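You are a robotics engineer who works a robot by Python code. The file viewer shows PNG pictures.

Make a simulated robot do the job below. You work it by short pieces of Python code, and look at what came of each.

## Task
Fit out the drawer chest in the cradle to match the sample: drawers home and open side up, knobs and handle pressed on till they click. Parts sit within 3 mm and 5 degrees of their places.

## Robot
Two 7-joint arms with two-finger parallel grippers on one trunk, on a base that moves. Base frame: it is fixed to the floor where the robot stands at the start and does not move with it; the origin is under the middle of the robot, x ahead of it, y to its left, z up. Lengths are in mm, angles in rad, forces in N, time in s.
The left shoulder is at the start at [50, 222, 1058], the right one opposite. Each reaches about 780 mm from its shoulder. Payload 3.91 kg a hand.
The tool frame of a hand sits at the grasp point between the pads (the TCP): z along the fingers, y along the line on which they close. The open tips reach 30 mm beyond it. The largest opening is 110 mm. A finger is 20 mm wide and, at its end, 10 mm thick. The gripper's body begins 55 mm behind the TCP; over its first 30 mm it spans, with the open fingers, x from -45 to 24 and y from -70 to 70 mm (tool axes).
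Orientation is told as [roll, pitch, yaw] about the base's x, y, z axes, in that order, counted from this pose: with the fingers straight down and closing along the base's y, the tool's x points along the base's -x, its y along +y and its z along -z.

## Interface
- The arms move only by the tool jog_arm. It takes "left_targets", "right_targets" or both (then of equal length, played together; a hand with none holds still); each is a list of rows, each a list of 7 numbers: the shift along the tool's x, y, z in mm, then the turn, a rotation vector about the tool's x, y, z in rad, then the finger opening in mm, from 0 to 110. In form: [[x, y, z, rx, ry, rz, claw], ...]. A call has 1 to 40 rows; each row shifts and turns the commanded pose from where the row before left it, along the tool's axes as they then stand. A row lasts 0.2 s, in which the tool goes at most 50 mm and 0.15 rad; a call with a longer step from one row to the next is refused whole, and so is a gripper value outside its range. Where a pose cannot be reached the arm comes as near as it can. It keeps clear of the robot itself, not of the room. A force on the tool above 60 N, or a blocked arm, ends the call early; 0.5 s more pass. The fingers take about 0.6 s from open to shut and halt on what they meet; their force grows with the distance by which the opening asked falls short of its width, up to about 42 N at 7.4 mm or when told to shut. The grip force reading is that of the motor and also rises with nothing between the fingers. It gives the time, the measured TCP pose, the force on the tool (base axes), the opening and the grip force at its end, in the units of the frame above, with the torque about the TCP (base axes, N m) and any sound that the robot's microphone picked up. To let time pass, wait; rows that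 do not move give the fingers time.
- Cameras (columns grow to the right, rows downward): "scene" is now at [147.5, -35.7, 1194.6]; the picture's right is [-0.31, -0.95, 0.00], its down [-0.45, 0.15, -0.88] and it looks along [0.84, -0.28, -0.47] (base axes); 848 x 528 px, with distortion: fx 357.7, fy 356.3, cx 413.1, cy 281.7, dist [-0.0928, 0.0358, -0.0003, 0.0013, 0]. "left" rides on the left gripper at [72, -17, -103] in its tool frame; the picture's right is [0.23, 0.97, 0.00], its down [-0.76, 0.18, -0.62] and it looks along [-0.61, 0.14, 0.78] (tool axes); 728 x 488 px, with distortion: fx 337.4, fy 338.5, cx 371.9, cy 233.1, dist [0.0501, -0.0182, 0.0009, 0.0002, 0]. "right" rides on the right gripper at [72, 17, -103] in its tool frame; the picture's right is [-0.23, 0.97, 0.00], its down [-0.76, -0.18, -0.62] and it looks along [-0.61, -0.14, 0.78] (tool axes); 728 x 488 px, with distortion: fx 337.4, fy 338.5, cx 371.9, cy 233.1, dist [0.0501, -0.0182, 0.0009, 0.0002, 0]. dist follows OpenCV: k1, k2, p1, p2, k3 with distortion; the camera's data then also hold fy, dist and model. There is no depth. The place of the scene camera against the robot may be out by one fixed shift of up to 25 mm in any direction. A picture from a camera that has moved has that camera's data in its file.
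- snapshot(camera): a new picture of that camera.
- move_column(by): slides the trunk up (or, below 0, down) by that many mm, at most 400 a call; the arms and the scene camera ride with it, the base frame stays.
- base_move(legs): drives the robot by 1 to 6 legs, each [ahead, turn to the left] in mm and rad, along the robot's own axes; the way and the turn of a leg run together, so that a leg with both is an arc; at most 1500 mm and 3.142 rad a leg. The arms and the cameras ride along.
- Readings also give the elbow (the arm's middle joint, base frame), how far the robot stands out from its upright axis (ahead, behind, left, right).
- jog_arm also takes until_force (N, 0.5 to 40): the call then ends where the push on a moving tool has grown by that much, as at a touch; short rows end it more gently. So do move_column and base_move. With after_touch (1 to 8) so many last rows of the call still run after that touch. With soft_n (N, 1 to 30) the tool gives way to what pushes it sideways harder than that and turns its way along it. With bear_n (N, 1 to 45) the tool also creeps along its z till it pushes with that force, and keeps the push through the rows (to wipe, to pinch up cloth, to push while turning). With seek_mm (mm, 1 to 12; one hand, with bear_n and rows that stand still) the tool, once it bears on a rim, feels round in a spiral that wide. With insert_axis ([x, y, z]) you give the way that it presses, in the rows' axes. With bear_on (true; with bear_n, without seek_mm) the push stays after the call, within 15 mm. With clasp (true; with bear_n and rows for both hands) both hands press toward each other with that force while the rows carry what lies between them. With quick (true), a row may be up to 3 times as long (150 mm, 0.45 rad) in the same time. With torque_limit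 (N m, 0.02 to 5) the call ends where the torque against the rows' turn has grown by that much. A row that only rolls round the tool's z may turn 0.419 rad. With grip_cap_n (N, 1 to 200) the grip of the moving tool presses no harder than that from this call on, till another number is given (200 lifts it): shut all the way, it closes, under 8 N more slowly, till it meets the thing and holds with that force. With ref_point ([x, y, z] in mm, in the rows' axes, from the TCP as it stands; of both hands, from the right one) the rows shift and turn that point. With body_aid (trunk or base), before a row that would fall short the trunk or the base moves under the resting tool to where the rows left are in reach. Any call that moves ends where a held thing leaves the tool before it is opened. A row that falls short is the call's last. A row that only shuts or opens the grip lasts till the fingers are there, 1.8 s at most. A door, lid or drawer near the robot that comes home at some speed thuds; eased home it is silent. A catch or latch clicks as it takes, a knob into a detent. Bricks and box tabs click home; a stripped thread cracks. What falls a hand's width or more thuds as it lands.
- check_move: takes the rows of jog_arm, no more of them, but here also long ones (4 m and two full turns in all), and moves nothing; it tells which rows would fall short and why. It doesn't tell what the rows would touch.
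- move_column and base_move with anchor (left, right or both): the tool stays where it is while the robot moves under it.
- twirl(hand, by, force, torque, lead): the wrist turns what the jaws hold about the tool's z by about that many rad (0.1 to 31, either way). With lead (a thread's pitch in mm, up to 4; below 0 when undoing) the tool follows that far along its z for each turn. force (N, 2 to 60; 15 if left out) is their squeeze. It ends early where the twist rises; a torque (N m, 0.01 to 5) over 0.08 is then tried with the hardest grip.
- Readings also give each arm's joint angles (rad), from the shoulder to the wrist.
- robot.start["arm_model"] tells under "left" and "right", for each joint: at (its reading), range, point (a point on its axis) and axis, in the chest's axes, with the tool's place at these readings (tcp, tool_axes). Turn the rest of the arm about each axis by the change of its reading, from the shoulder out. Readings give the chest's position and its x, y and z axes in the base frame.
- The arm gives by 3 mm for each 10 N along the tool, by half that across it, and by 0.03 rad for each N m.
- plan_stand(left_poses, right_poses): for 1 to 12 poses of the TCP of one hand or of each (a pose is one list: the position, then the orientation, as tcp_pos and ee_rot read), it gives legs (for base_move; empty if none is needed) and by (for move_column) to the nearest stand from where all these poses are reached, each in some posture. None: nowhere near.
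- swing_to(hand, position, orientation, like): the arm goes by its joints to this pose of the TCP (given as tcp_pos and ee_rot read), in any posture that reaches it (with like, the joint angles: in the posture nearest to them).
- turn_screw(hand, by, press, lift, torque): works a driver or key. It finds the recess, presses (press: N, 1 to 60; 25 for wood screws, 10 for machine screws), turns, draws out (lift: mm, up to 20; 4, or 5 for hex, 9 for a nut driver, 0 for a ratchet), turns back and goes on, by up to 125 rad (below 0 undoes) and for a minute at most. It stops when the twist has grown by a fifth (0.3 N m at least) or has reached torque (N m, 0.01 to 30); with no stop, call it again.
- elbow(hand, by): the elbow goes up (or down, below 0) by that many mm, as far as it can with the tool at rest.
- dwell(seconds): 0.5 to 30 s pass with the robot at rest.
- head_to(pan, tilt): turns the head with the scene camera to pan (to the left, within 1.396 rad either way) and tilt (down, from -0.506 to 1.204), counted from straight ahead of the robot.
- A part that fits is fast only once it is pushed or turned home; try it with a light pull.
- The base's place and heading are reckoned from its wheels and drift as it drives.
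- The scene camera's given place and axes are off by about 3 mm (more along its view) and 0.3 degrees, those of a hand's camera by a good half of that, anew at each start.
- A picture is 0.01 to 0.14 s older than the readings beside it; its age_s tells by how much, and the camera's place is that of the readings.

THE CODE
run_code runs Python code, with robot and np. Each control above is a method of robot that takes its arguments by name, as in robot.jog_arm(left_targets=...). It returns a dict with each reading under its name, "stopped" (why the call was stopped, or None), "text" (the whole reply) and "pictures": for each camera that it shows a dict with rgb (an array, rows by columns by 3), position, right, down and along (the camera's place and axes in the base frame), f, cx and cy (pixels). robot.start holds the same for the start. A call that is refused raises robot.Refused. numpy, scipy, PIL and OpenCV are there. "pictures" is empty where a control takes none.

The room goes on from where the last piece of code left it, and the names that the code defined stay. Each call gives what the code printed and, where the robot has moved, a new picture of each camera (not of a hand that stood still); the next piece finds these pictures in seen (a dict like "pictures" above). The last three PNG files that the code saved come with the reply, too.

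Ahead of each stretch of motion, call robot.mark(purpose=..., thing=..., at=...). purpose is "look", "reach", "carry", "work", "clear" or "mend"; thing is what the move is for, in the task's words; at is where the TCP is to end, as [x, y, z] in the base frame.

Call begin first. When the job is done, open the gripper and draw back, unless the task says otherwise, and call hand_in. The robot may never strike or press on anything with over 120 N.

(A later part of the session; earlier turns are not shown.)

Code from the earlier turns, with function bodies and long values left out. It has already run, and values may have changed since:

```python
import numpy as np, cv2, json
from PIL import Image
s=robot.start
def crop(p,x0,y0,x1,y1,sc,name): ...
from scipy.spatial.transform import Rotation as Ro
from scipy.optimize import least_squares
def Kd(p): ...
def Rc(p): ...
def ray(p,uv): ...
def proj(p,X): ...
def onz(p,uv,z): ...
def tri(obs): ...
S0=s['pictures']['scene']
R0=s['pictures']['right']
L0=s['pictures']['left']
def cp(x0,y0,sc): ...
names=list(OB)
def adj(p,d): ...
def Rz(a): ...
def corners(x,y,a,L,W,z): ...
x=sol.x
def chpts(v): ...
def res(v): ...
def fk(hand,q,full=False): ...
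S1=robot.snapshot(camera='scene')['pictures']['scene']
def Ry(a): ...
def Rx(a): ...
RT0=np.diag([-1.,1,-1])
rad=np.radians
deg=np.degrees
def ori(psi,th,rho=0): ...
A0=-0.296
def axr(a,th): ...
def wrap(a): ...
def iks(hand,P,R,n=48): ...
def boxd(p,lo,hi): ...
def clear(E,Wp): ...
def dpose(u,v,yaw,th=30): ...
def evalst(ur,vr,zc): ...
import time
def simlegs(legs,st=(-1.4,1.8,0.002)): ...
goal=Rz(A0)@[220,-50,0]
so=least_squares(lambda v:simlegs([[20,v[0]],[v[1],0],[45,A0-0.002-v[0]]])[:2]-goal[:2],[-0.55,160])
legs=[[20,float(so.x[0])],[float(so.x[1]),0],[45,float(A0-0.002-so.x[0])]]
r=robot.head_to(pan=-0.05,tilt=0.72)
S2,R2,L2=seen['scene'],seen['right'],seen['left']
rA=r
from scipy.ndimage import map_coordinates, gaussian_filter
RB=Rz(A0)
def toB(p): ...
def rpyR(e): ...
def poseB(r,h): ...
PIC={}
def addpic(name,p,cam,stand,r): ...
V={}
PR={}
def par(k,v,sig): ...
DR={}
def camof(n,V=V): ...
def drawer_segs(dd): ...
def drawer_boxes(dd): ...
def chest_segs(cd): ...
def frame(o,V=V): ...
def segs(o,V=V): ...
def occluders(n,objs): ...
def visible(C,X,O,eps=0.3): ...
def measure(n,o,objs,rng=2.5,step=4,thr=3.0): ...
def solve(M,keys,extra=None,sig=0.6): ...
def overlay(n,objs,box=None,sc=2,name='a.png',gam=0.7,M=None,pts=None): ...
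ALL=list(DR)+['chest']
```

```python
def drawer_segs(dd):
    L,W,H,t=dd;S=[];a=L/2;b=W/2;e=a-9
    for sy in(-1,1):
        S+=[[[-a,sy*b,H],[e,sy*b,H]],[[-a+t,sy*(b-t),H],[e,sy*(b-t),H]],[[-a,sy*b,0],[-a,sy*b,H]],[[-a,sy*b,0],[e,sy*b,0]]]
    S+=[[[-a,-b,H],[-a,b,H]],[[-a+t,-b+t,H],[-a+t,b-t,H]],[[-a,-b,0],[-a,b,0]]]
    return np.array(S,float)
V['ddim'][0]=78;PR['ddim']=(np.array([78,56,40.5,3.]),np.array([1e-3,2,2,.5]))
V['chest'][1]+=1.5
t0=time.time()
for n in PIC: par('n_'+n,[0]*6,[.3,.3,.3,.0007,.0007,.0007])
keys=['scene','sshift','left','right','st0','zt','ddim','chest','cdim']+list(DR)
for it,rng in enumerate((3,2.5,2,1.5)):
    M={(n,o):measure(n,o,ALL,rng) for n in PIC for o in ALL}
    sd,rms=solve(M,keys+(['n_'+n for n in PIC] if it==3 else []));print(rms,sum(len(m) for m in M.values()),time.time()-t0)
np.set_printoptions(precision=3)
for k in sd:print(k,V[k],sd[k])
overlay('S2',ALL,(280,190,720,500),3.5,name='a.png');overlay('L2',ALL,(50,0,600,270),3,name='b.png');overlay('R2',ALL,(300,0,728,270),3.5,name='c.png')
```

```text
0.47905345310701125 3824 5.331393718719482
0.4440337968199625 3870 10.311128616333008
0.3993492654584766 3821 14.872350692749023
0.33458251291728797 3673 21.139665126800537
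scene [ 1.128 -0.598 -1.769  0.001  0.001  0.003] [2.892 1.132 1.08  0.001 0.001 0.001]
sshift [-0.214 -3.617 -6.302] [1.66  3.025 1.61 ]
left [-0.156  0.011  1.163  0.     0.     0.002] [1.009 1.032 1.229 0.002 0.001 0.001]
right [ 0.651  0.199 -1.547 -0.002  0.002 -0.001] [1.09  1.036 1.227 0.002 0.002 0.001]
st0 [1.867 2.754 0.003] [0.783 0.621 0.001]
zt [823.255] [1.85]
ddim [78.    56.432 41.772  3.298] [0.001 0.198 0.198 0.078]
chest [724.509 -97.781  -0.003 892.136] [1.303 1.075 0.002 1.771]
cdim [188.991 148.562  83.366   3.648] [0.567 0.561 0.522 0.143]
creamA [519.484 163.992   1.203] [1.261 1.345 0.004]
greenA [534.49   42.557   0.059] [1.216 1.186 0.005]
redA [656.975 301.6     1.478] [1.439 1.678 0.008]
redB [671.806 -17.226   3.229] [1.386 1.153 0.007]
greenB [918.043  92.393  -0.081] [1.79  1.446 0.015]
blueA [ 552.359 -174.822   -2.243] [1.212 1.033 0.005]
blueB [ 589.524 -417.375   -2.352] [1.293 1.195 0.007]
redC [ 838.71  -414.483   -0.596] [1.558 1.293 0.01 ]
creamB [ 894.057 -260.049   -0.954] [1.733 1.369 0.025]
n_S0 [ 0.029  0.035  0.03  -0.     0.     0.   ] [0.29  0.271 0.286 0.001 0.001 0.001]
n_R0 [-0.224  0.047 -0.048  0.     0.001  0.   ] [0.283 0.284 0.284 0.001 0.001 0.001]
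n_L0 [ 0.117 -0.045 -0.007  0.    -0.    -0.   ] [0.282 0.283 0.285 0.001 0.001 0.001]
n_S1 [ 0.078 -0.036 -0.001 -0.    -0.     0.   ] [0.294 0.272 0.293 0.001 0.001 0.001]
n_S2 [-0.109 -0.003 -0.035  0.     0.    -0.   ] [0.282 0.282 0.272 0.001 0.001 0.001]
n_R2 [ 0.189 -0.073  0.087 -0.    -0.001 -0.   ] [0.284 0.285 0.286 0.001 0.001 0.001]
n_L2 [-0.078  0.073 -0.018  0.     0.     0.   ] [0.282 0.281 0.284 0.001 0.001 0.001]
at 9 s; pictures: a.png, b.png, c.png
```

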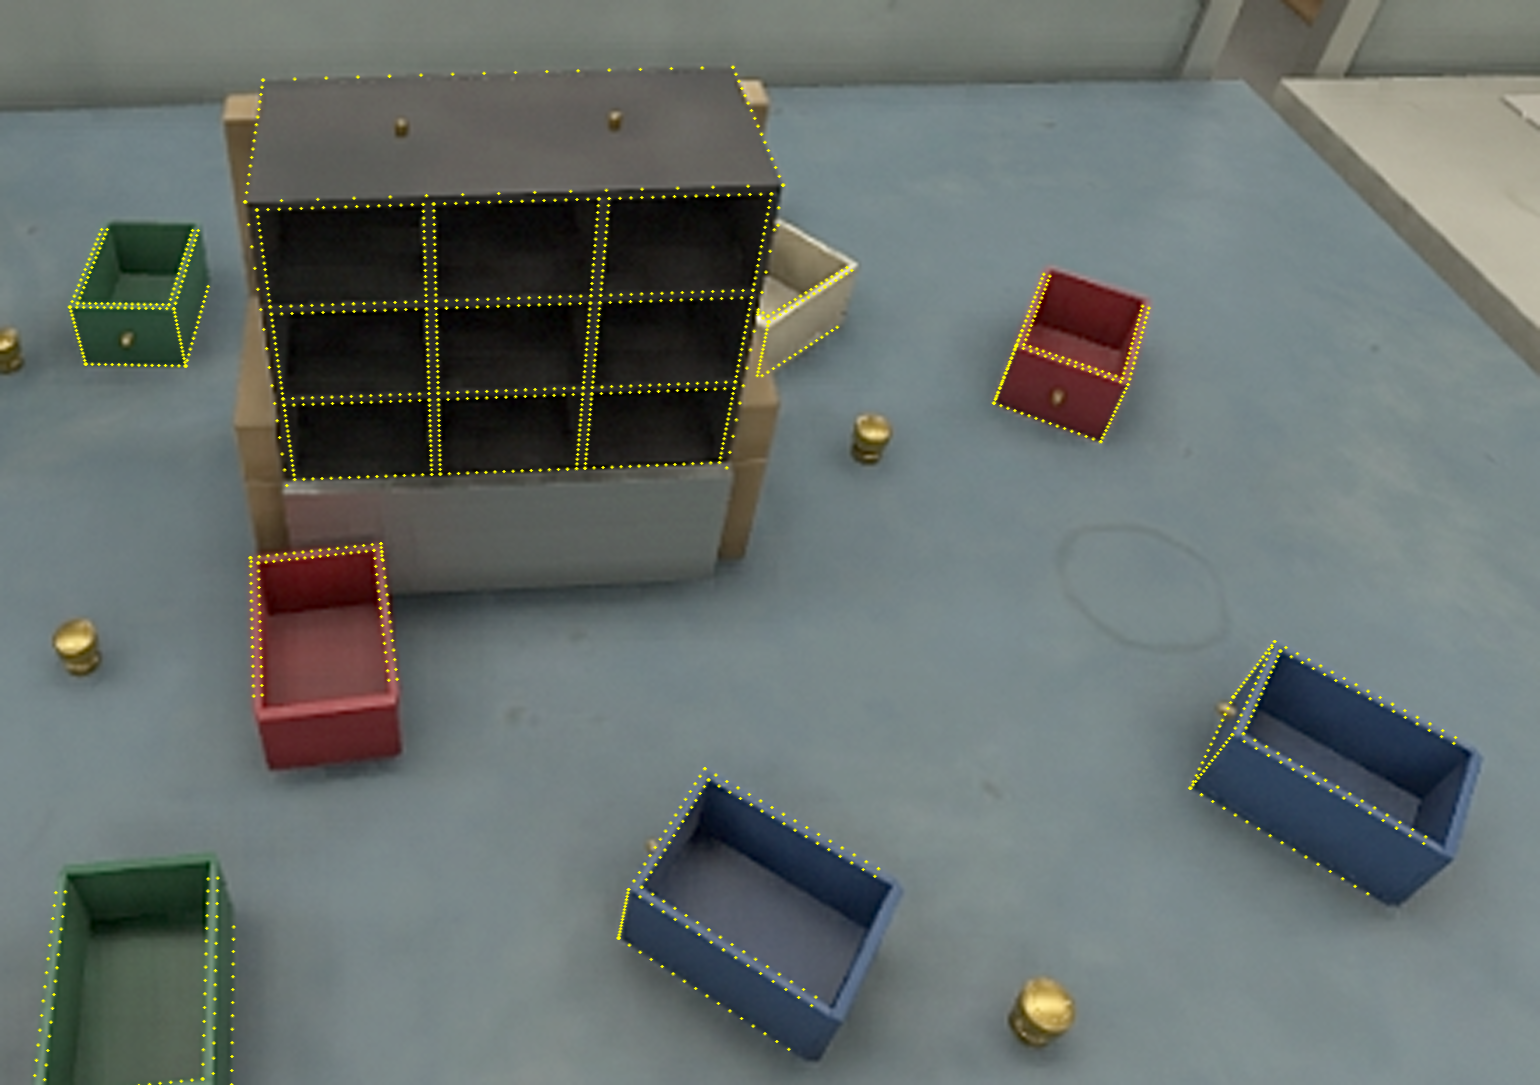

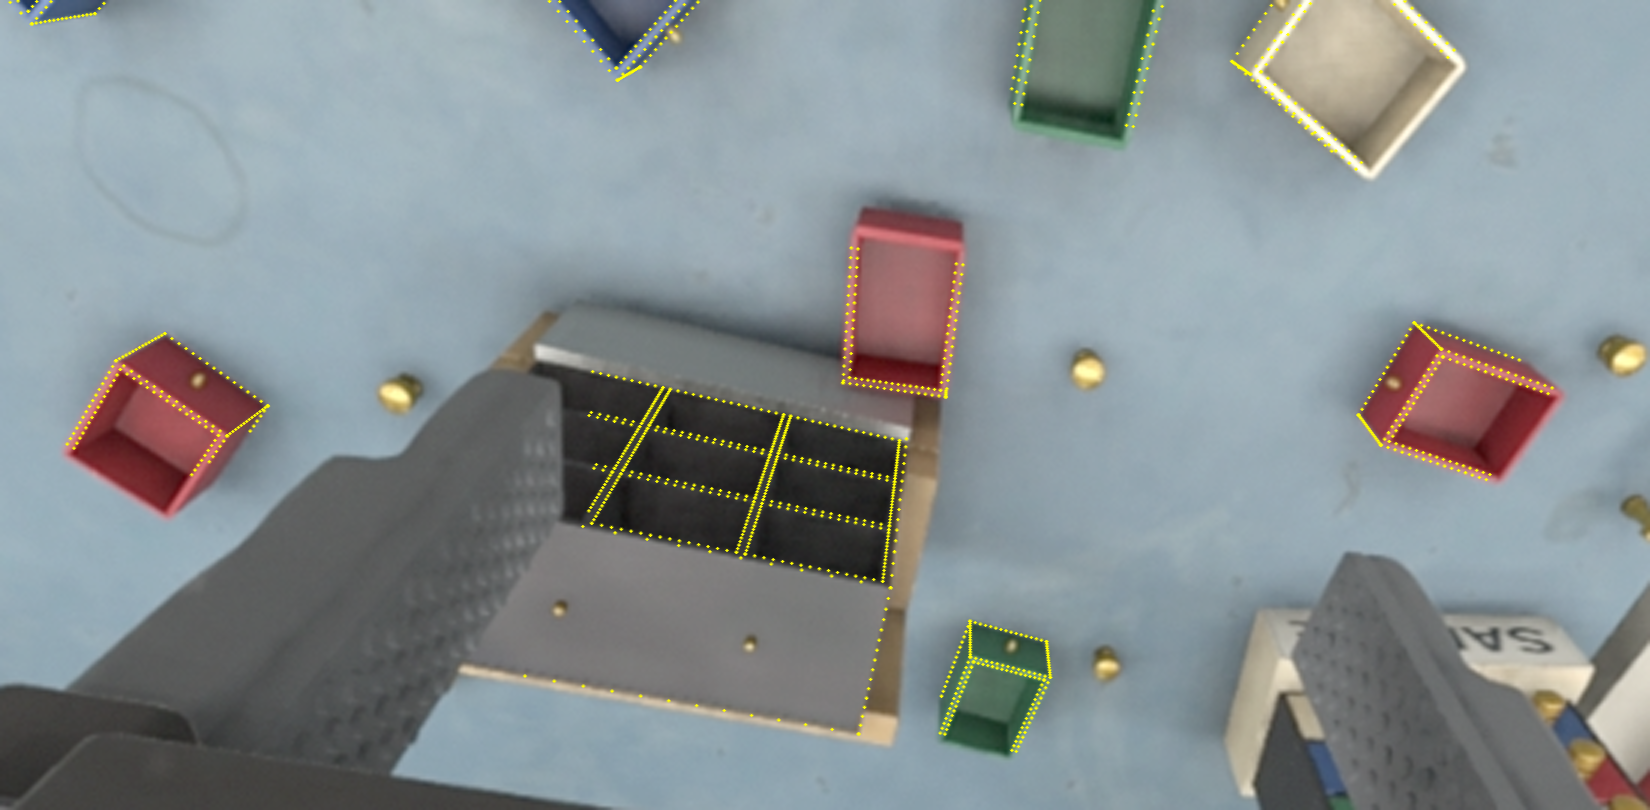

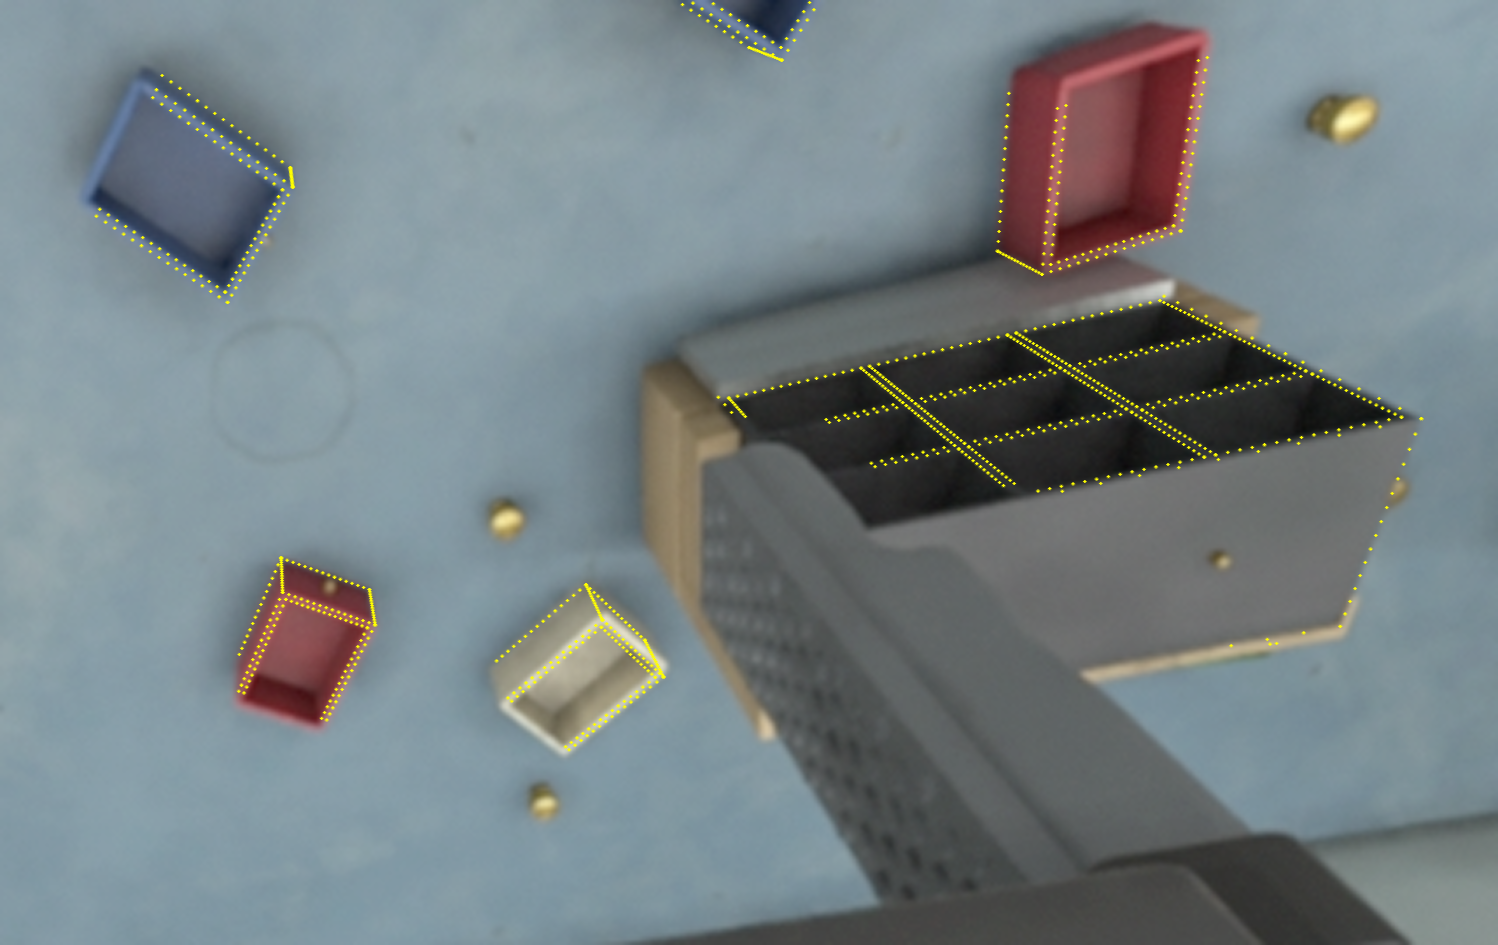

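```python
V['creamB']=np.array([893.5,-258.5,rad(125.3)]);PR['creamB']=(V['creamB'].copy(),PR['creamB'][1])
KN={'k1':[508,-270],'k2':[788,-290],'k3':[683,91],'k4':[881,166],'k5':[613,381],'k6':[543,389],'k7':[555,439],'k8':[994,-283]}
last=rA
CMD={h:(poseB(rA,h)[0],ori(0,0,0)@np.eye(3),110.) for h in('left','right')}
for h in CMD: CMD[h]=(poseB(rA,h)[0],poseB(rA,h)[1],110.)
def mkpath(h,wps,vmax=42,wmax=0.135,ker=2.0,start=None):
    """wps: list of (P,R,grip[,speed mm/row]); rounded, eased path -> list of poses, one a row"""
    P0,R0,g0=start or CMD[h];T=[0];Ps=[P0];Qs=[Ro.from_matrix(R0)];Gs=[g0]
    for w in wps:
        P,R,g=w[:3];v=w[3] if len(w)>3 else vmax;Q=Ro.from_matrix(R)
        dt=max(np.linalg.norm(P-Ps[-1])/v,(Qs[-1].inv()*Q).magnitude()/wmax,abs(g-Gs[-1])/36,0.05)
        T.append(T[-1]+dt);Ps.append(np.array(P,float));Qs.append(Q);Gs.append(g)
    from scipy.spatial.transform import Slerp
    n=int(np.ceil(T[-1]+ker-1e-6));T=np.array(T)*(n-ker)/T[-1];sl=Slerp(T,Ro.concatenate(Qs));Ps=np.array(Ps);out=[]
    for i in range(1,n+1):
        tt=np.clip(i-np.linspace(0,ker,21),0,T[-1])
        out.append((np.array([np.interp(tt,T,Ps[:,k]).mean() for k in range(3)]),sl(tt).mean().as_matrix(),float(np.interp(tt,T,Gs).mean())))
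    return out
def rows(h,path,start=None):
    P,R,_=start or CMD[h];o=[]
    for P1,R1,g in path:
        o.append([*map(float,R.T@(P1-P)),*map(float,Ro.from_matrix(R.T@R1).as_rotvec()),float(np.clip(g,0,110))]);P,R=P1,R1
    return o
def boxpts(lo,hi,st=9):
    ax=[np.linspace(a,b,max(2,int(np.ceil((b-a)/st))+1)) for a,b in zip(lo,hi)];G=np.stack(np.meshgrid(*ax,indexing='ij'),-1).reshape(-1,3)
    return G[np.any((G==np.array(lo))|(G==np.array(hi)),1)]
def handpts(h,w):
    cy=-17 if h=='left' else 17;an=np.linspace(0,2*np.pi,20)
    return dict(fing=np.vstack([boxpts([-10,w/2,5],[10,w/2+10,30],5),boxpts([-10,-w/2-10,5],[10,-w/2,30],5),boxpts([-10,w/2,-55],[10,w/2+18,5]),boxpts([-10,-w/2-18,-55],[10,-w/2,5])]),
      body=boxpts([-45,-70,-85],[24,70,-55]),wrist=np.array([[48*np.cos(a),48*np.sin(a),z] for a in an for z in range(-235,-85,15)]),
      cam=boxpts([-22,-22,-26],[22,22,2])@np.array([[0.23*(1 if h=='left' else -1),.97,0],[-.76,.18*(1 if h=='left' else -1),-.62],[-.61,.14*(1 if h=='left' else -1),.78]])+[72,cy,-103])
ONT=set(DR)
def world(skip=()):
    zt=V['zt'][0];I=np.eye(3);O={'table':[(np.zeros(3),I,[451,-800,zt-35],[1200,520,zt])]}
    t,R=frame('chest');W,H,D,_=V['cdim']
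    O['chest']=[(t,R,[0,-W/2,0],[D,W/2,H]),(t,R,[-6,-W/2,-75],[D,W/2,0]),(t,R,[3,-W/2-15,-75],[D+15,W/2+15,32]),(t,R,[D,-W/2-15,-75],[D+15,W/2+15,H-12]),(t,R,[38,-45,H],[46,45,H+9])]
    O['sample']=[(np.array([788.,452,zt]),Rz(0.195),[-15,-200,0],[118,0,235])]
    for o in ONT: O[o]=[(*frame(o),[-39,-28,0],[40,28,42]),(*frame(o),[-47,-3,18],[-39,3,24])]
    for k,c in KN.items(): O[k]=[(np.array([*c[:2],zt]),I,[-10,-10,0],[10,10,24])]
    if HANDLE is not None: O['handle']=[(np.array([*HANDLE[:2],zt]),Rz(HANDLE[2]),[-54,-8,0],[54,8,36])]
    return {k:v for k,v in O.items() if k not in skip}
HANDLE=np.array([659,459,rad(-12.5)])
def clearance(h,path,held=None,skip=(),lim=14):
    O=world(skip);best={}
    oh='left' if h=='right' else 'right';Po,Rr,go=CMD[oh]
    O['other hand']=[(Po,Rr,[-48,-70,-240],[100,70,30])]
    for i,(P,R,g) in enumerate(path):
        HP=handpts(h,g if held is None else max(g,held[1]))
        if held is not None: HP['held']=held[0]
        for pn,pts in HP.items():
            X=pts@R.T+P
            for on,bs in O.items():
                d=min(boxd((X-t)@Rb,np.array(lo),np.array(hi)).min() for t,Rb,lo,hi in bs)
                if d<(lim if on!='other hand' else 60) and d<best.get((pn,on),(1e9,))[0]: best[(pn,on)]=(round(float(d),1),i)
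    return best
def chk(h,path,start=None):
    rw=rows(h,path,start)
    if len(rw)>40: rw=rows(h,path[1::2]+([path[-1]] if len(path)%2 else []),start)
    return robot.check_move(**{h+'_targets':rw})
def mark(purpose,thing,P): robot.mark(purpose=purpose,thing=thing,at=[float(v) for v in RB@P])
def report(r,h):
    P,R=poseB(r,h);c=CMD[h]
    print(h,'t',r['t'],'stop',r['stopped'],'P',P,'err',P-c[0],'rot',deg(Ro.from_matrix(R@c[1].T).as_rotvec()),'F',np.array(r[h+'_force'])@RB,'T',np.array(r[h+'_ft_torque'])@RB,'w',r[h+'_grip_width'],r[h+'_grasp_force'],'q',r[h+'_joint angles'],'elb',np.array(r[h+'_elbow'])@RB)
    ex=[l for l in r['text'].split('\n') if not l.startswith(('left_','right_','t:','trunk travel','robot x','stands out','chest p','chest a','head pan'))]
    if ex: print('   ',' | '.join(ex))
def run(h,path,**kw):
    global last
    for i in range(0,len(path),40):
        seg=path[i:i+40];r=robot.jog_arm(**{h+'_targets':rows(h,seg)},**kw);CMD[h]=seg[-1];last=r;report(r,h)
        if r['stopped']: CMD[h]=(*poseB(r,h),seg[-1][2]);break
    return r
UP=np.array([0,0,1.])
def dgrasp(o,th=30,df=17,dz=14):
    t,Rd=frame(o);R=ori(deg(V[o][2]),th);tip=t+Rd@[-39+df,0,dz];return tip-30*R[:,2],R
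P,R=dgrasp('creamA')
path=mkpath('left',[(P+[0,0,90],R,80),(P+[0,0,25],R,78,30),(P,R,78,15)])
print(len(path),clearance('left',path));print(chk('left',path))
```

```text
16 {('fing', 'creamA'): (11.0, 15), ('fing', 'table'): (9.0, 15)}
{'stopped': None, 'text': 'every row is in reach', 'every row is in reach': '', 'pictures': {}}
at 9 s; pictures: scene
```

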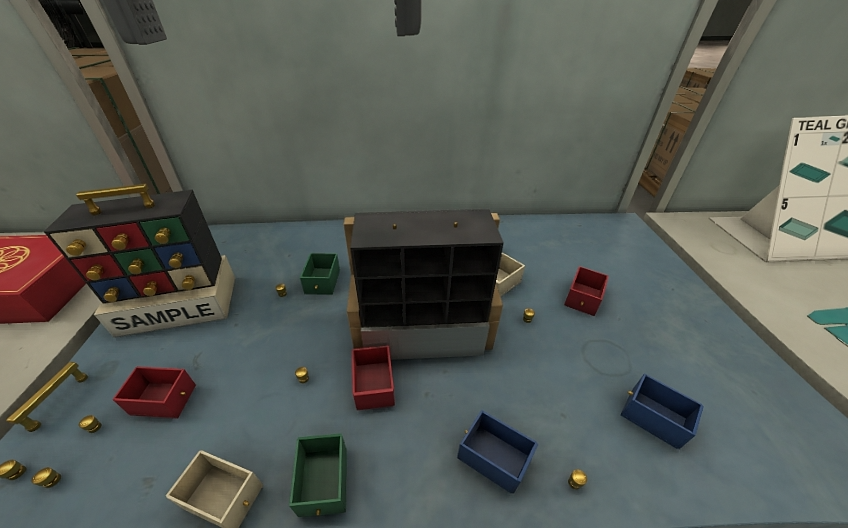

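```python
P,R=dgrasp('creamA')
mark('reach','cream drawer',P)
path=mkpath('left',[(P+[0,0,110],R,80),(P+[0,0,45],R,78,30)])
r=run('left',path);print(r['text']);print(r['pictures'].keys())
```

```text
left t 12.7 stop None P [506.656 130.882 908.4  ] err [0.48  1.414 0.164] rot [0.04  0.198 0.005] F [-0.757  0.083  0.4  ] T [-0.012  0.007 -0.03 ] w 78.2 0.0 q [1.827, 0.33, -2.325, 2.353, -1.841, 1.452, 0.077] elb [ 558.648  253.165 1245.5  ]
    left joints allow a turn about the tool's z of: [3.142, -3.142]
t: 12.7
left_tcp_pos: [522.8, -22.6, 908.4]
left_ee_rot: [0.004, -0.523, 0.905]
left_force: [-0.7, 0.3, 0.4]
left_ft_torque: [-0.01, 0.01, -0.03]
left_grip_width: 78.2
left_grasp_force: 0.0
left_joint angles: [1.827, 0.33, -2.325, 2.353, -1.841, 1.452, 0.077]
left_elbow: [608.2, 79.2, 1245.5]
right_tcp_pos: [420.7, -525.1, 1350.2]
right_ee_rot: [0.0, 0.001, -0.297]
right_force: [-0.2, -0.7, 0.4]
right_ft_torque: [0.01, 0.0, 0.0]
right_grip_width: 110.0
right_grasp_force: 0.0
right_joint angles: [-0.108, 2.372, 0.661, 1.475, -0.733, 1.988, -2.721]
right_elbow: [163.0, -543.6, 1410.1]
left joints allow a turn about the tool's z of: [3.142, -3.142]
trunk travel left (down, up): [-430.0, 53.0]
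robot x, y, heading: [203.6, -115.5, -0.296]
stands out: [389.0, 293.0, 375.0, 493.0]
chest position: [200.2, -115.6, 1189.8]
chest axes: [[0.9563, -0.2925, 0.0], [0.2925, 0.9563, 0.0], [0.0, 0.0, 1.0]]
head pan, tilt: [-0.051, 0.721]
dict_keys([])
at 13 s; pictures: scene, left
```

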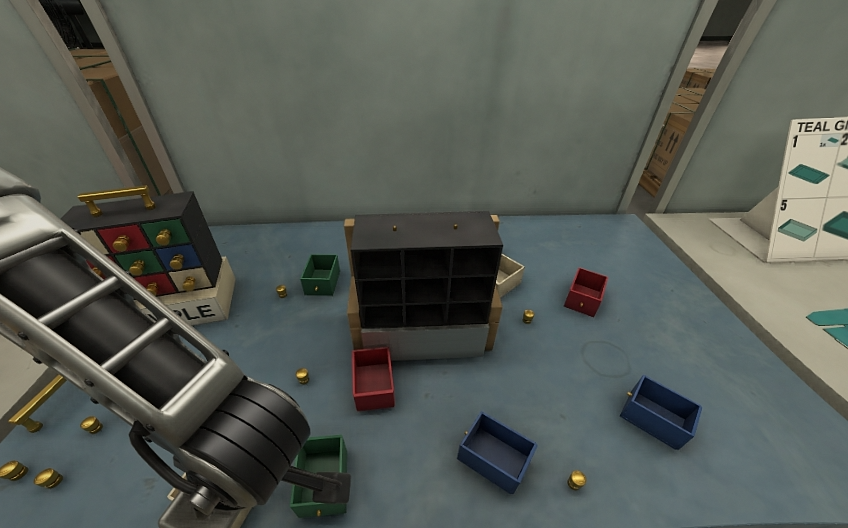

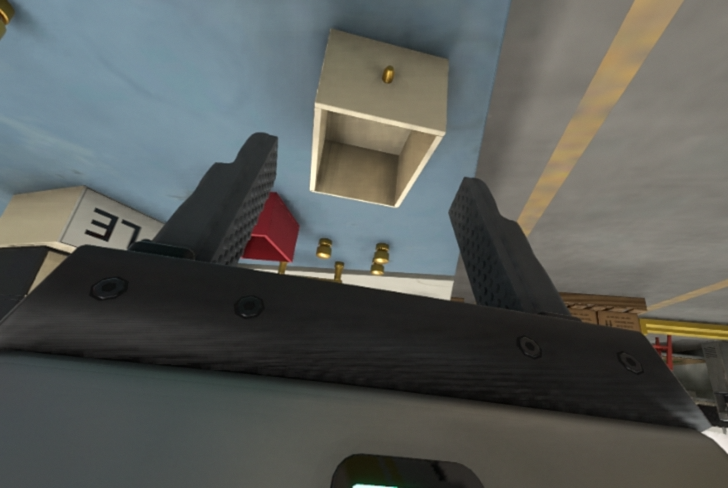

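```python
STAND=1;NP=[2]
def take(cams,r=None,fresh=True):
    NP[0]+=1;o=[]
    for c in cams:
        p=robot.snapshot(camera=c)['pictures'][c] if fresh else seen[c]
        n=c[0].upper()+str(NP[0]);addpic(n,p,c,STAND,r or last);par('n_'+n,[0]*6,[.3,.3,.3,.0007,.0007,.0007]);o.append(n)
    return o
n,=take(['left'],fresh=False);print(n)
for rng in(6,3,2):
    M[(n,'creamA')]=measure(n,'creamA',ALL,rng);M[(n,'redA')]=measure(n,'redA',ALL,min(rng,3))
    sd,rms=solve(M,keys+['n_'+n])
for k in ['left','zt','ddim','creamA','chest','n_'+n]:print(k,V[k],sd[k])
overlay(n,ALL,(230,10,530,290),5,name='a.png',gam=.9)
q=camof(n);t,Rd=frame('creamA')
def onplane(q,uv,p0,nrm):
    v=ray(q,uv);return q['position']+v*np.asarray(((p0-q['position'])@nrm)/(v@nrm))[...,None]
crop(q,360,50,420,100,16,'b.png')
```

```text
L3
left [0.044 0.591 1.313 0.001 0.    0.002] [0.584 0.789 0.667 0.001 0.001 0.001]
zt [823.107] [0.929]
ddim [78.    56.324 41.792  3.174] [0.001 0.126 0.137 0.065]
creamA [519.656 164.483   1.204] [0.465 0.507 0.003]
chest [724.827 -97.436  -0.003 891.985] [0.5   0.561 0.002 1.011]
n_L3 [-0.049 -0.022  0.011 -0.     0.     0.   ] [0.281 0.283 0.284 0.001 0.001 0.001]
at 13 s; pictures: a.png, b.png
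```

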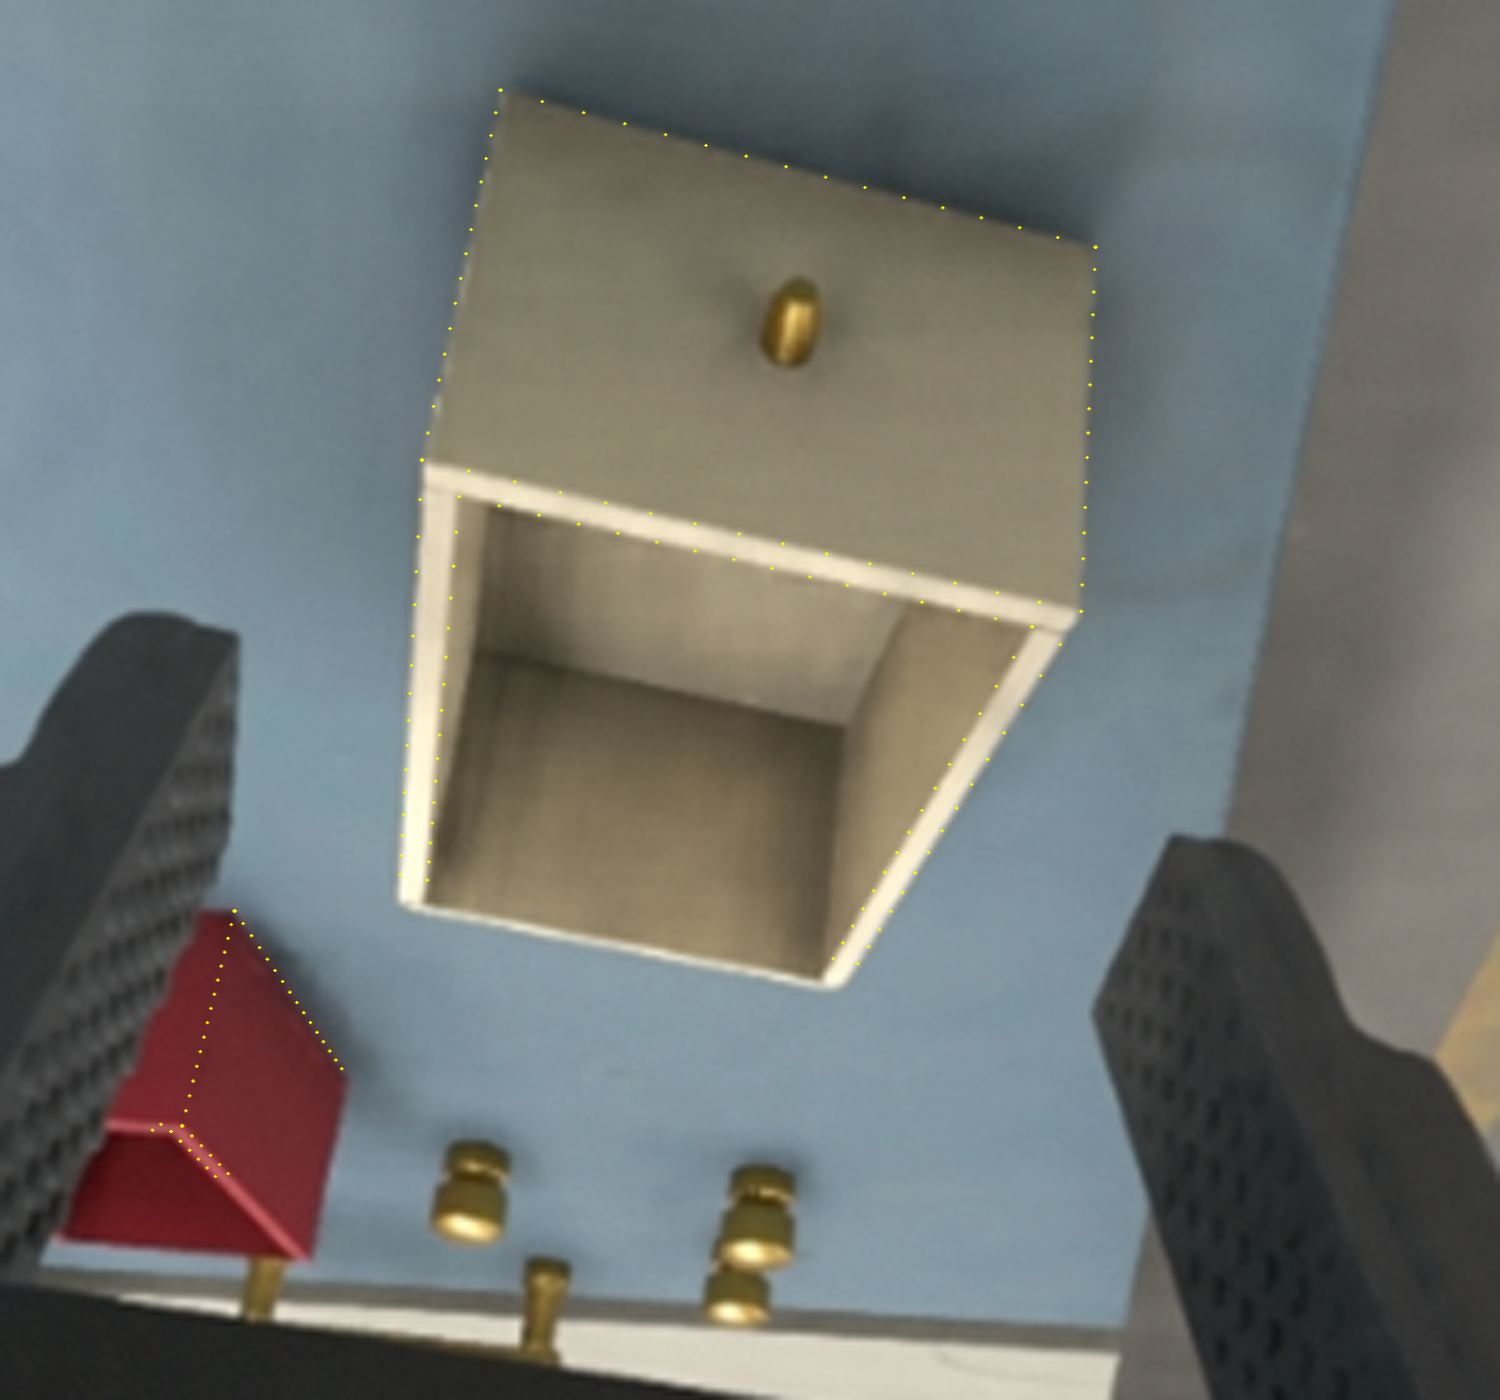

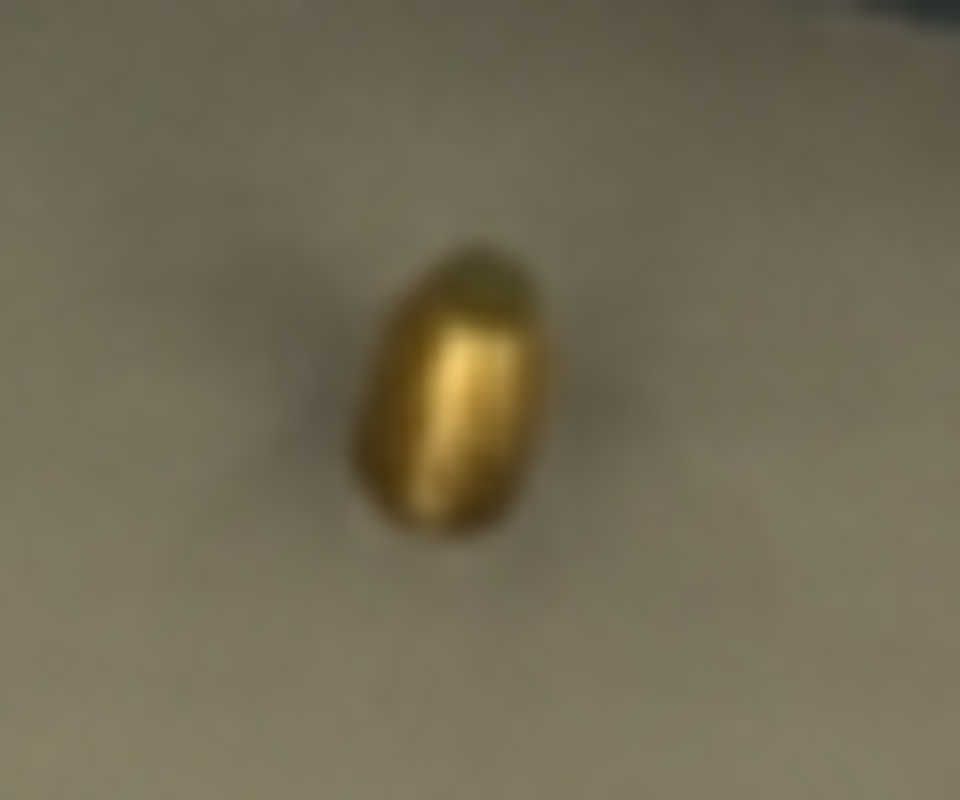

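```python
def aim(h,P,R,r=None):
    Pm,Rm=poseB(r or last,h);c=CMD[h]
    return P-(Pm-c[0]),c[1]@Rm.T@R
P,R=dgrasp('creamA');Pc,Rc_=aim('left',P,R)
path=mkpath('left',[(Pc,Rc_,72,22)],ker=1.5)+[(Pc,Rc_,47.)]
r=run('left',path)
```

```text
left t 14.4 stop None P [507.181 129.16  862.4  ] err [ 1.288  0.624 -0.524] rot [0.043 0.143 0.057] F [0.824 0.042 0.6  ] T [0.026 0.018 0.03 ] w 55.8 36.3 q [1.632, 0.36, -2.307, 2.269, -1.99, 1.525, 0.073] elb [ 562.58  264.61 1189.4 ]
    left joints allow a turn about the tool's z of: [3.142, -3.142]
at 14 s; pictures: scene, left
```

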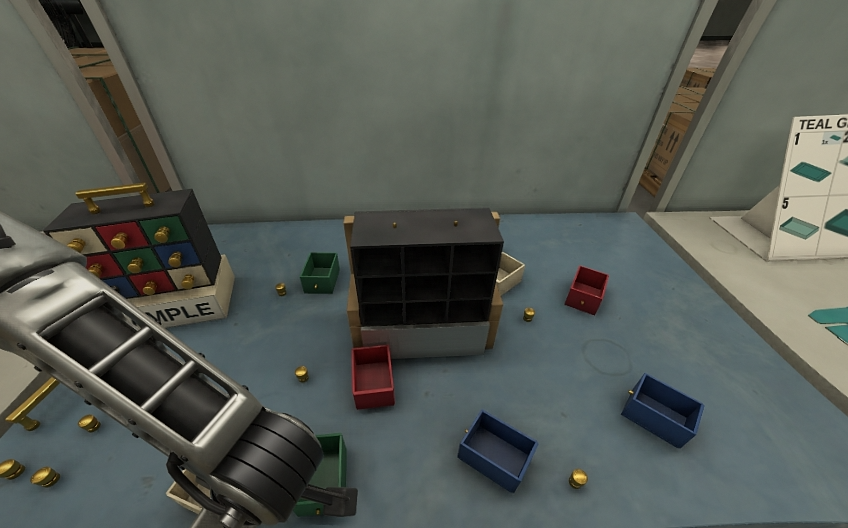

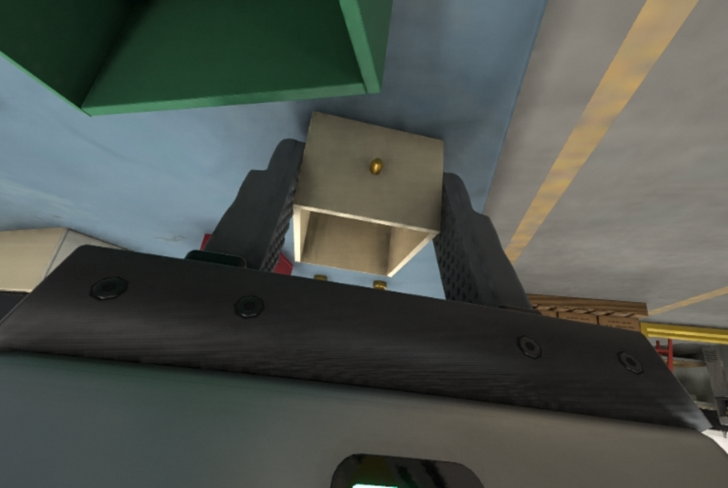

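```python
n,=take(['left'],fresh=False)
GR=[]   # (object, picture, hand): drawer centred between the pads in that picture
def extra(W):
    r=[]
    for o,n,h in GR:
        P,R,w=PIC[n]['tools'][h];t,Rd=frame(o,W);st=W['st%d'%PIC[n]['stand']]
        r+=[((t+Rd@[-27,0,27]-P)@R[:,1])/0.25,(Rd[:,0]@R[:,1])/0.003]
    return np.array(r)
def occ_nofing(n,objs):
    O=occluders0(n,objs);return O
if 'occluders0' not in globals(): occluders0=occluders
def occluders(n,objs):
    O=[]
    for o in objs:
        t,R=frame(o)
        if o=='chest':
            W,H,D,_=V['cdim'];O+=[(t,R,[0,-W/2,0],[D,W/2,H]),(t,R,[-5,-W/2,-75],[D,W/2,0]),(t,R,[5,-W/2-14,-75],[D+14,W/2+14,32]),(t,R,[D,-W/2-14,-75],[D+14,W/2+14,H-15])]
        else: O+=[(t,R,*b) for b in drawer_boxes(V['ddim'])]
    for h,(P,R,w) in PIC[n]['tools'].items():
        O+=[(P,R,[-11,w/2+.3,-60],[11,w/2+13,31]),(P,R,[-11,-w/2-13,-60],[11,-w/2-.3,31]),(P,R,[-12,w/2+.3,-60],[12,w/2+22,5]),(P,R,[-12,-w/2-22,-60],[12,-w/2-.3,5]),(P,R,[-47,-85,-90],[24,85,-55])]
        if PIC[n]['cam']!=h: O+=[(P,R,[-55,-55,-260],[55,55,-85]),(P,R,[40,-45,-135],[100,45,-75])]
    return O
par('creamA_g',V['creamA'],[5,5,.1]);GR.append(('creamA_g',n,'left'));keys+=['creamA_g']
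objs=['creamA_g','greenA']
for rng in(4,2.5,2):
    for o in objs: M[(n,o)]=measure(n,o,objs,rng)
    sd,rms=solve(M,keys+['n_'+n,'n_L3'],extra)
for k in ['left','zt','ddim','creamA_g','chest','cdim','n_'+n]:print(k,V[k],sd[k])
print(extra(V))
overlay(n,objs,(60,0,560,310),3,name='a.png',gam=.9)
def inhand(o,n,h):
    P,R,w=PIC[n]['tools'][h];t,Rd=frame(o);return R.T@(t-P),R.T@Rd
HELD={'left':inhand('creamA_g',n,'left')};print(HELD)
def cell(i,j):
    t,R=frame('chest');W,H,D,tt=V['cdim'];return t+R@[0,(1-i)*(W-tt)/3,H/2+(j-1)*(H-tt)/3],R
def dpose_in(h,i,j,depth,off=(0,0)):
    """tool pose with the held drawer's back face `depth` inside cell i,j"""
    c,Rch=cell(i,j);td=c+Rch@[depth-39,off[0],-21+off[1]];p,Rr=HELD[h];R=Rch@Rr.T;return td-R@p,R
def heldpts(h): p,Rr=HELD[h];return (boxpts([-39,-28,0],[40,28,42])@Rr.T+p,56)
ONT.discard('creamA')
P0,R0_,g=CMD['left'];P,R=dpose_in('left',2,0,-14)
path=mkpath('left',[(P0+[0,0,62],R0_,g,28),(P+[-50,25,0],R,g),(P,R,g,30)])
print(P,len(path),clearance('left',path,heldpts('left')));print(chk('left',path)['text'])
```

```text
left [-1.515  1.106  0.26  -0.001  0.     0.002] [0.376 0.769 0.571 0.001 0.001 0.001]
zt [823.926] [0.817]
ddim [78.    56.266 41.776  3.068] [0.001 0.114 0.124 0.056]
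creamA_g [520.372 164.481   1.205] [0.25  0.436 0.003]
chest [726.089 -98.561  -0.004 893.081] [0.401 0.441 0.002 0.891]
cdim [189.091 148.584  83.514   3.638] [0.335 0.409 0.47  0.143]
n_L4 [ 0.069 -0.15   0.39   0.     0.    -0.   ] [0.235 0.243 0.24  0.001 0.001 0.001]
[1.322 0.177]
{'left': (array([-13.393,   0.368,  52.176]), array([[-0.866,  0.   , -0.5  ],
       [ 0.001,  1.   , -0.001],
       [ 0.5  , -0.001, -0.866]]))}
[ 635.15  -160.347  936.532] 16 {('held', 'table'): (7.3, 0), ('held', 'chest'): (8.6, 15)}
every row is in reach
at 14 s; pictures: scene, a.png
```

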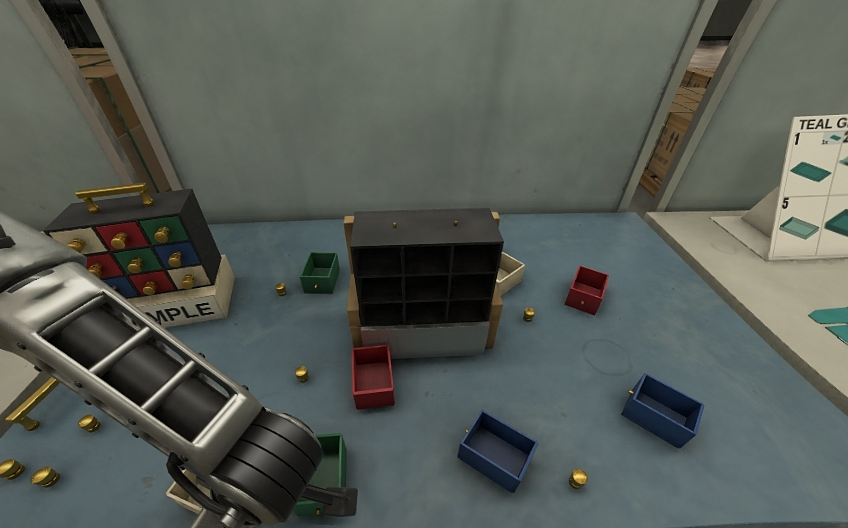

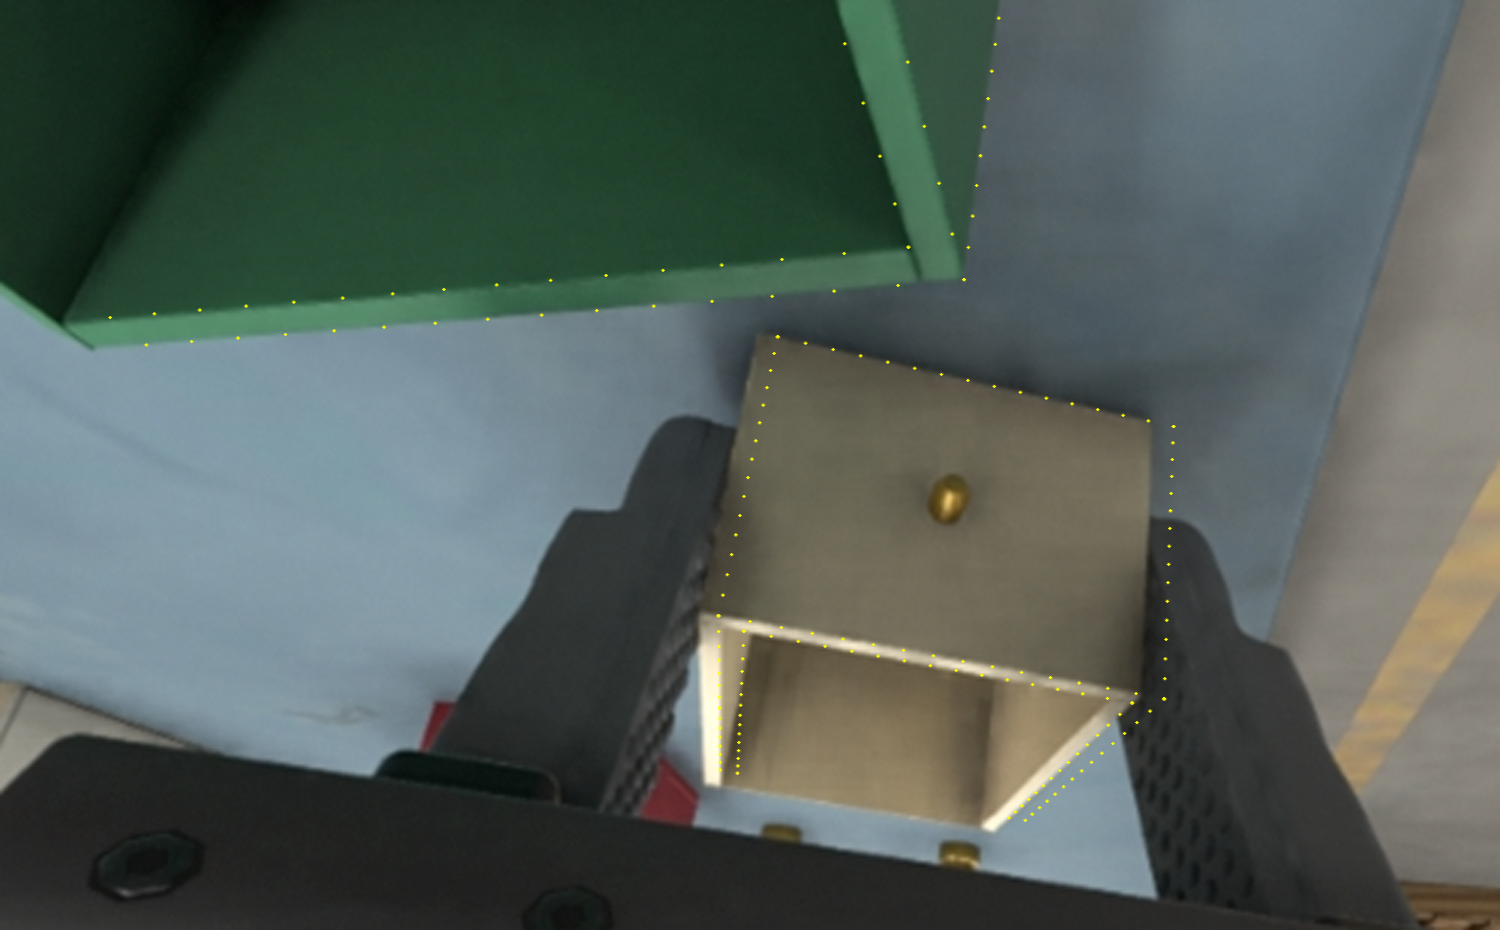

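```python
def polar(o):
    """per segment, the 3D side on which the picture is brighter (0: unknown)"""
    t,R=frame(o)
    if o=='chest': D=[[0,0,0]]*6+[[0,0,1],[0,-1,0],[0,1,0],[0,0,0]]*9
    else:
        D=[]
        for sy in(-1,1): D+=[[0,0,0],[0,sy,0],[0,0,0],[0,0,0]]
        D+=[[1,0,0],[-1,0,0],[0,0,0]]
    return np.array(D,float)@R.T
def measure(n,o,objs,rng=2.5,step=4,thr=3.0):
    q=camof(n);S=segs(o);PL=polar(o);O=occluders(n,objs);im=PIC[n]['im'];Hh,Ww=im.shape[:2];out=[]
    for k,(A,B) in enumerate(S):
        if min((A-q['position'])@q['along'],(B-q['position'])@q['along'])<20: continue
        u=proj(q,np.array([A,B]));ln=np.linalg.norm(u[1]-u[0])
        if ln<8 or ln>900: continue
        m=min(int((ln-5)/step)+1,14);ts=np.linspace(3/ln+.04,1-3/ln-.04,m) if m>1 else np.array([.5])
        X=A+ts[:,None]*(B-A);U=proj(q,X);T=proj(q,X+(B-A)*.01)-U;T/=np.linalg.norm(T,axis=1)[:,None];N=np.c_[-T[:,1],T[:,0]]
        pl=np.sign(((proj(q,X+PL[k])-U)*N).sum(1))*(np.abs(PL[k]).sum()>0)
        dX=X-q['position'];ang=(dX@q['along'])/np.linalg.norm(dX,axis=1)
        ok=visible(q['position'],X,O)&(U[:,0]>5)&(U[:,0]<Ww-6)&(U[:,1]>5)&(U[:,1]<Hh-6)&(ang>0.5)
        ss=np.arange(-rng-.75,rng+.76,.25)
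        for i in np.where(ok)[0]:
            G=U[i]+ss[:,None,None]*N[i]+np.arange(-1.5,1.6,1)[None,:,None]*T[i]
            pr=np.stack([map_coordinates(im[...,c],[G[...,1],G[...,0]],order=1,mode='nearest').mean(1) for c in range(3)],1)
            dg=pr[4:]-pr[:-4];g=np.linalg.norm(dg,axis=1)/1.732;sx=ss[2:-2];sn=dg.sum(1)*pl[i]
            pk=[j for j in range(1,len(g)-1) if g[j]>=g[j-1] and g[j]>g[j+1] and g[j]>thr and sn[j]>=0]
            if not pk: continue
            j=max(pk,key=lambda j:np.sqrt(g[j])*np.exp(-(sx[j]/rng)**2*1.2))
            de=0.5*(g[j-1]-g[j+1])/(g[j-1]-2*g[j]+g[j+1]);off=sx[j]+.25*de
            out.append((k,ts[i],*(U[i]+off*N[i]),*N[i],min(1,g[j]/10)))
    return np.array(out).reshape(-1,7)
del M[('L4','creamA_g')],M[('L4','greenA')]
k0=[k for k in keys if k!='creamA_g']
solve(M,k0+['n_L3']);V['n_L4'][:]=0
Pm,Rm,_=PIC['L4']['tools']['left'];t,Rd=frame('creamA');V['creamA_g']=V['creamA'].copy();V['creamA_g'][:2]-=(((t-Pm)@Rm[:,1])*Rm[:,1])[:2]
for rng in(7,4,2):
    m={('L4','creamA_g'):measure('L4','creamA_g',objs,rng)};solve(m,['creamA_g']);print(V['creamA_g'],extra(V))
for rng in(2.5,2):
    for o in objs: M[('L4',o)]=measure('L4',o,objs,rng)
    sd,rms=solve(M,keys+['n_L4','n_L3'],extra)
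for k in ['left','zt','ddim','creamA_g','chest','cdim','n_L4']:print(k,V[k],sd[k])
print(extra(V))
overlay('L4',objs,(60,0,560,310),3,name='a.png',gam=.9)
HELD={'left':inhand('creamA_g','L4','left')};print(HELD)
```

```text
[521.36  162.936   1.186] [-2.506 -6.211]
[521.271 162.943   1.192] [-2.817 -4.207]
[521.064 162.83    1.194] [-2.453 -3.438]
left [0.595 0.832 1.462 0.002 0.001 0.002] [0.366 0.765 0.566 0.001 0.001 0.001]
zt [822.197] [0.813]
ddim [78.    56.305 41.983  3.069] [0.001 0.112 0.117 0.054]
creamA_g [521.164 165.194   1.203] [0.243 0.415 0.002]
chest [724.941 -96.894  -0.003 891.117] [0.39  0.436 0.002 0.887]
cdim [189.352 148.871  83.496   3.649] [0.331 0.408 0.468 0.143]
n_L4 [-0.158 -0.115  0.399  0.     0.     0.   ] [0.233 0.24  0.238 0.001 0.001 0.001]
[-0.427 -0.382]
{'left': (array([-13.35 ,  -0.114,  54.148]), array([[-0.866, -0.001, -0.5  ],
       [-0.001,  1.   , -0.001],
       [ 0.5  , -0.   , -0.866]]))}
at 14 s; pictures: a.png
```

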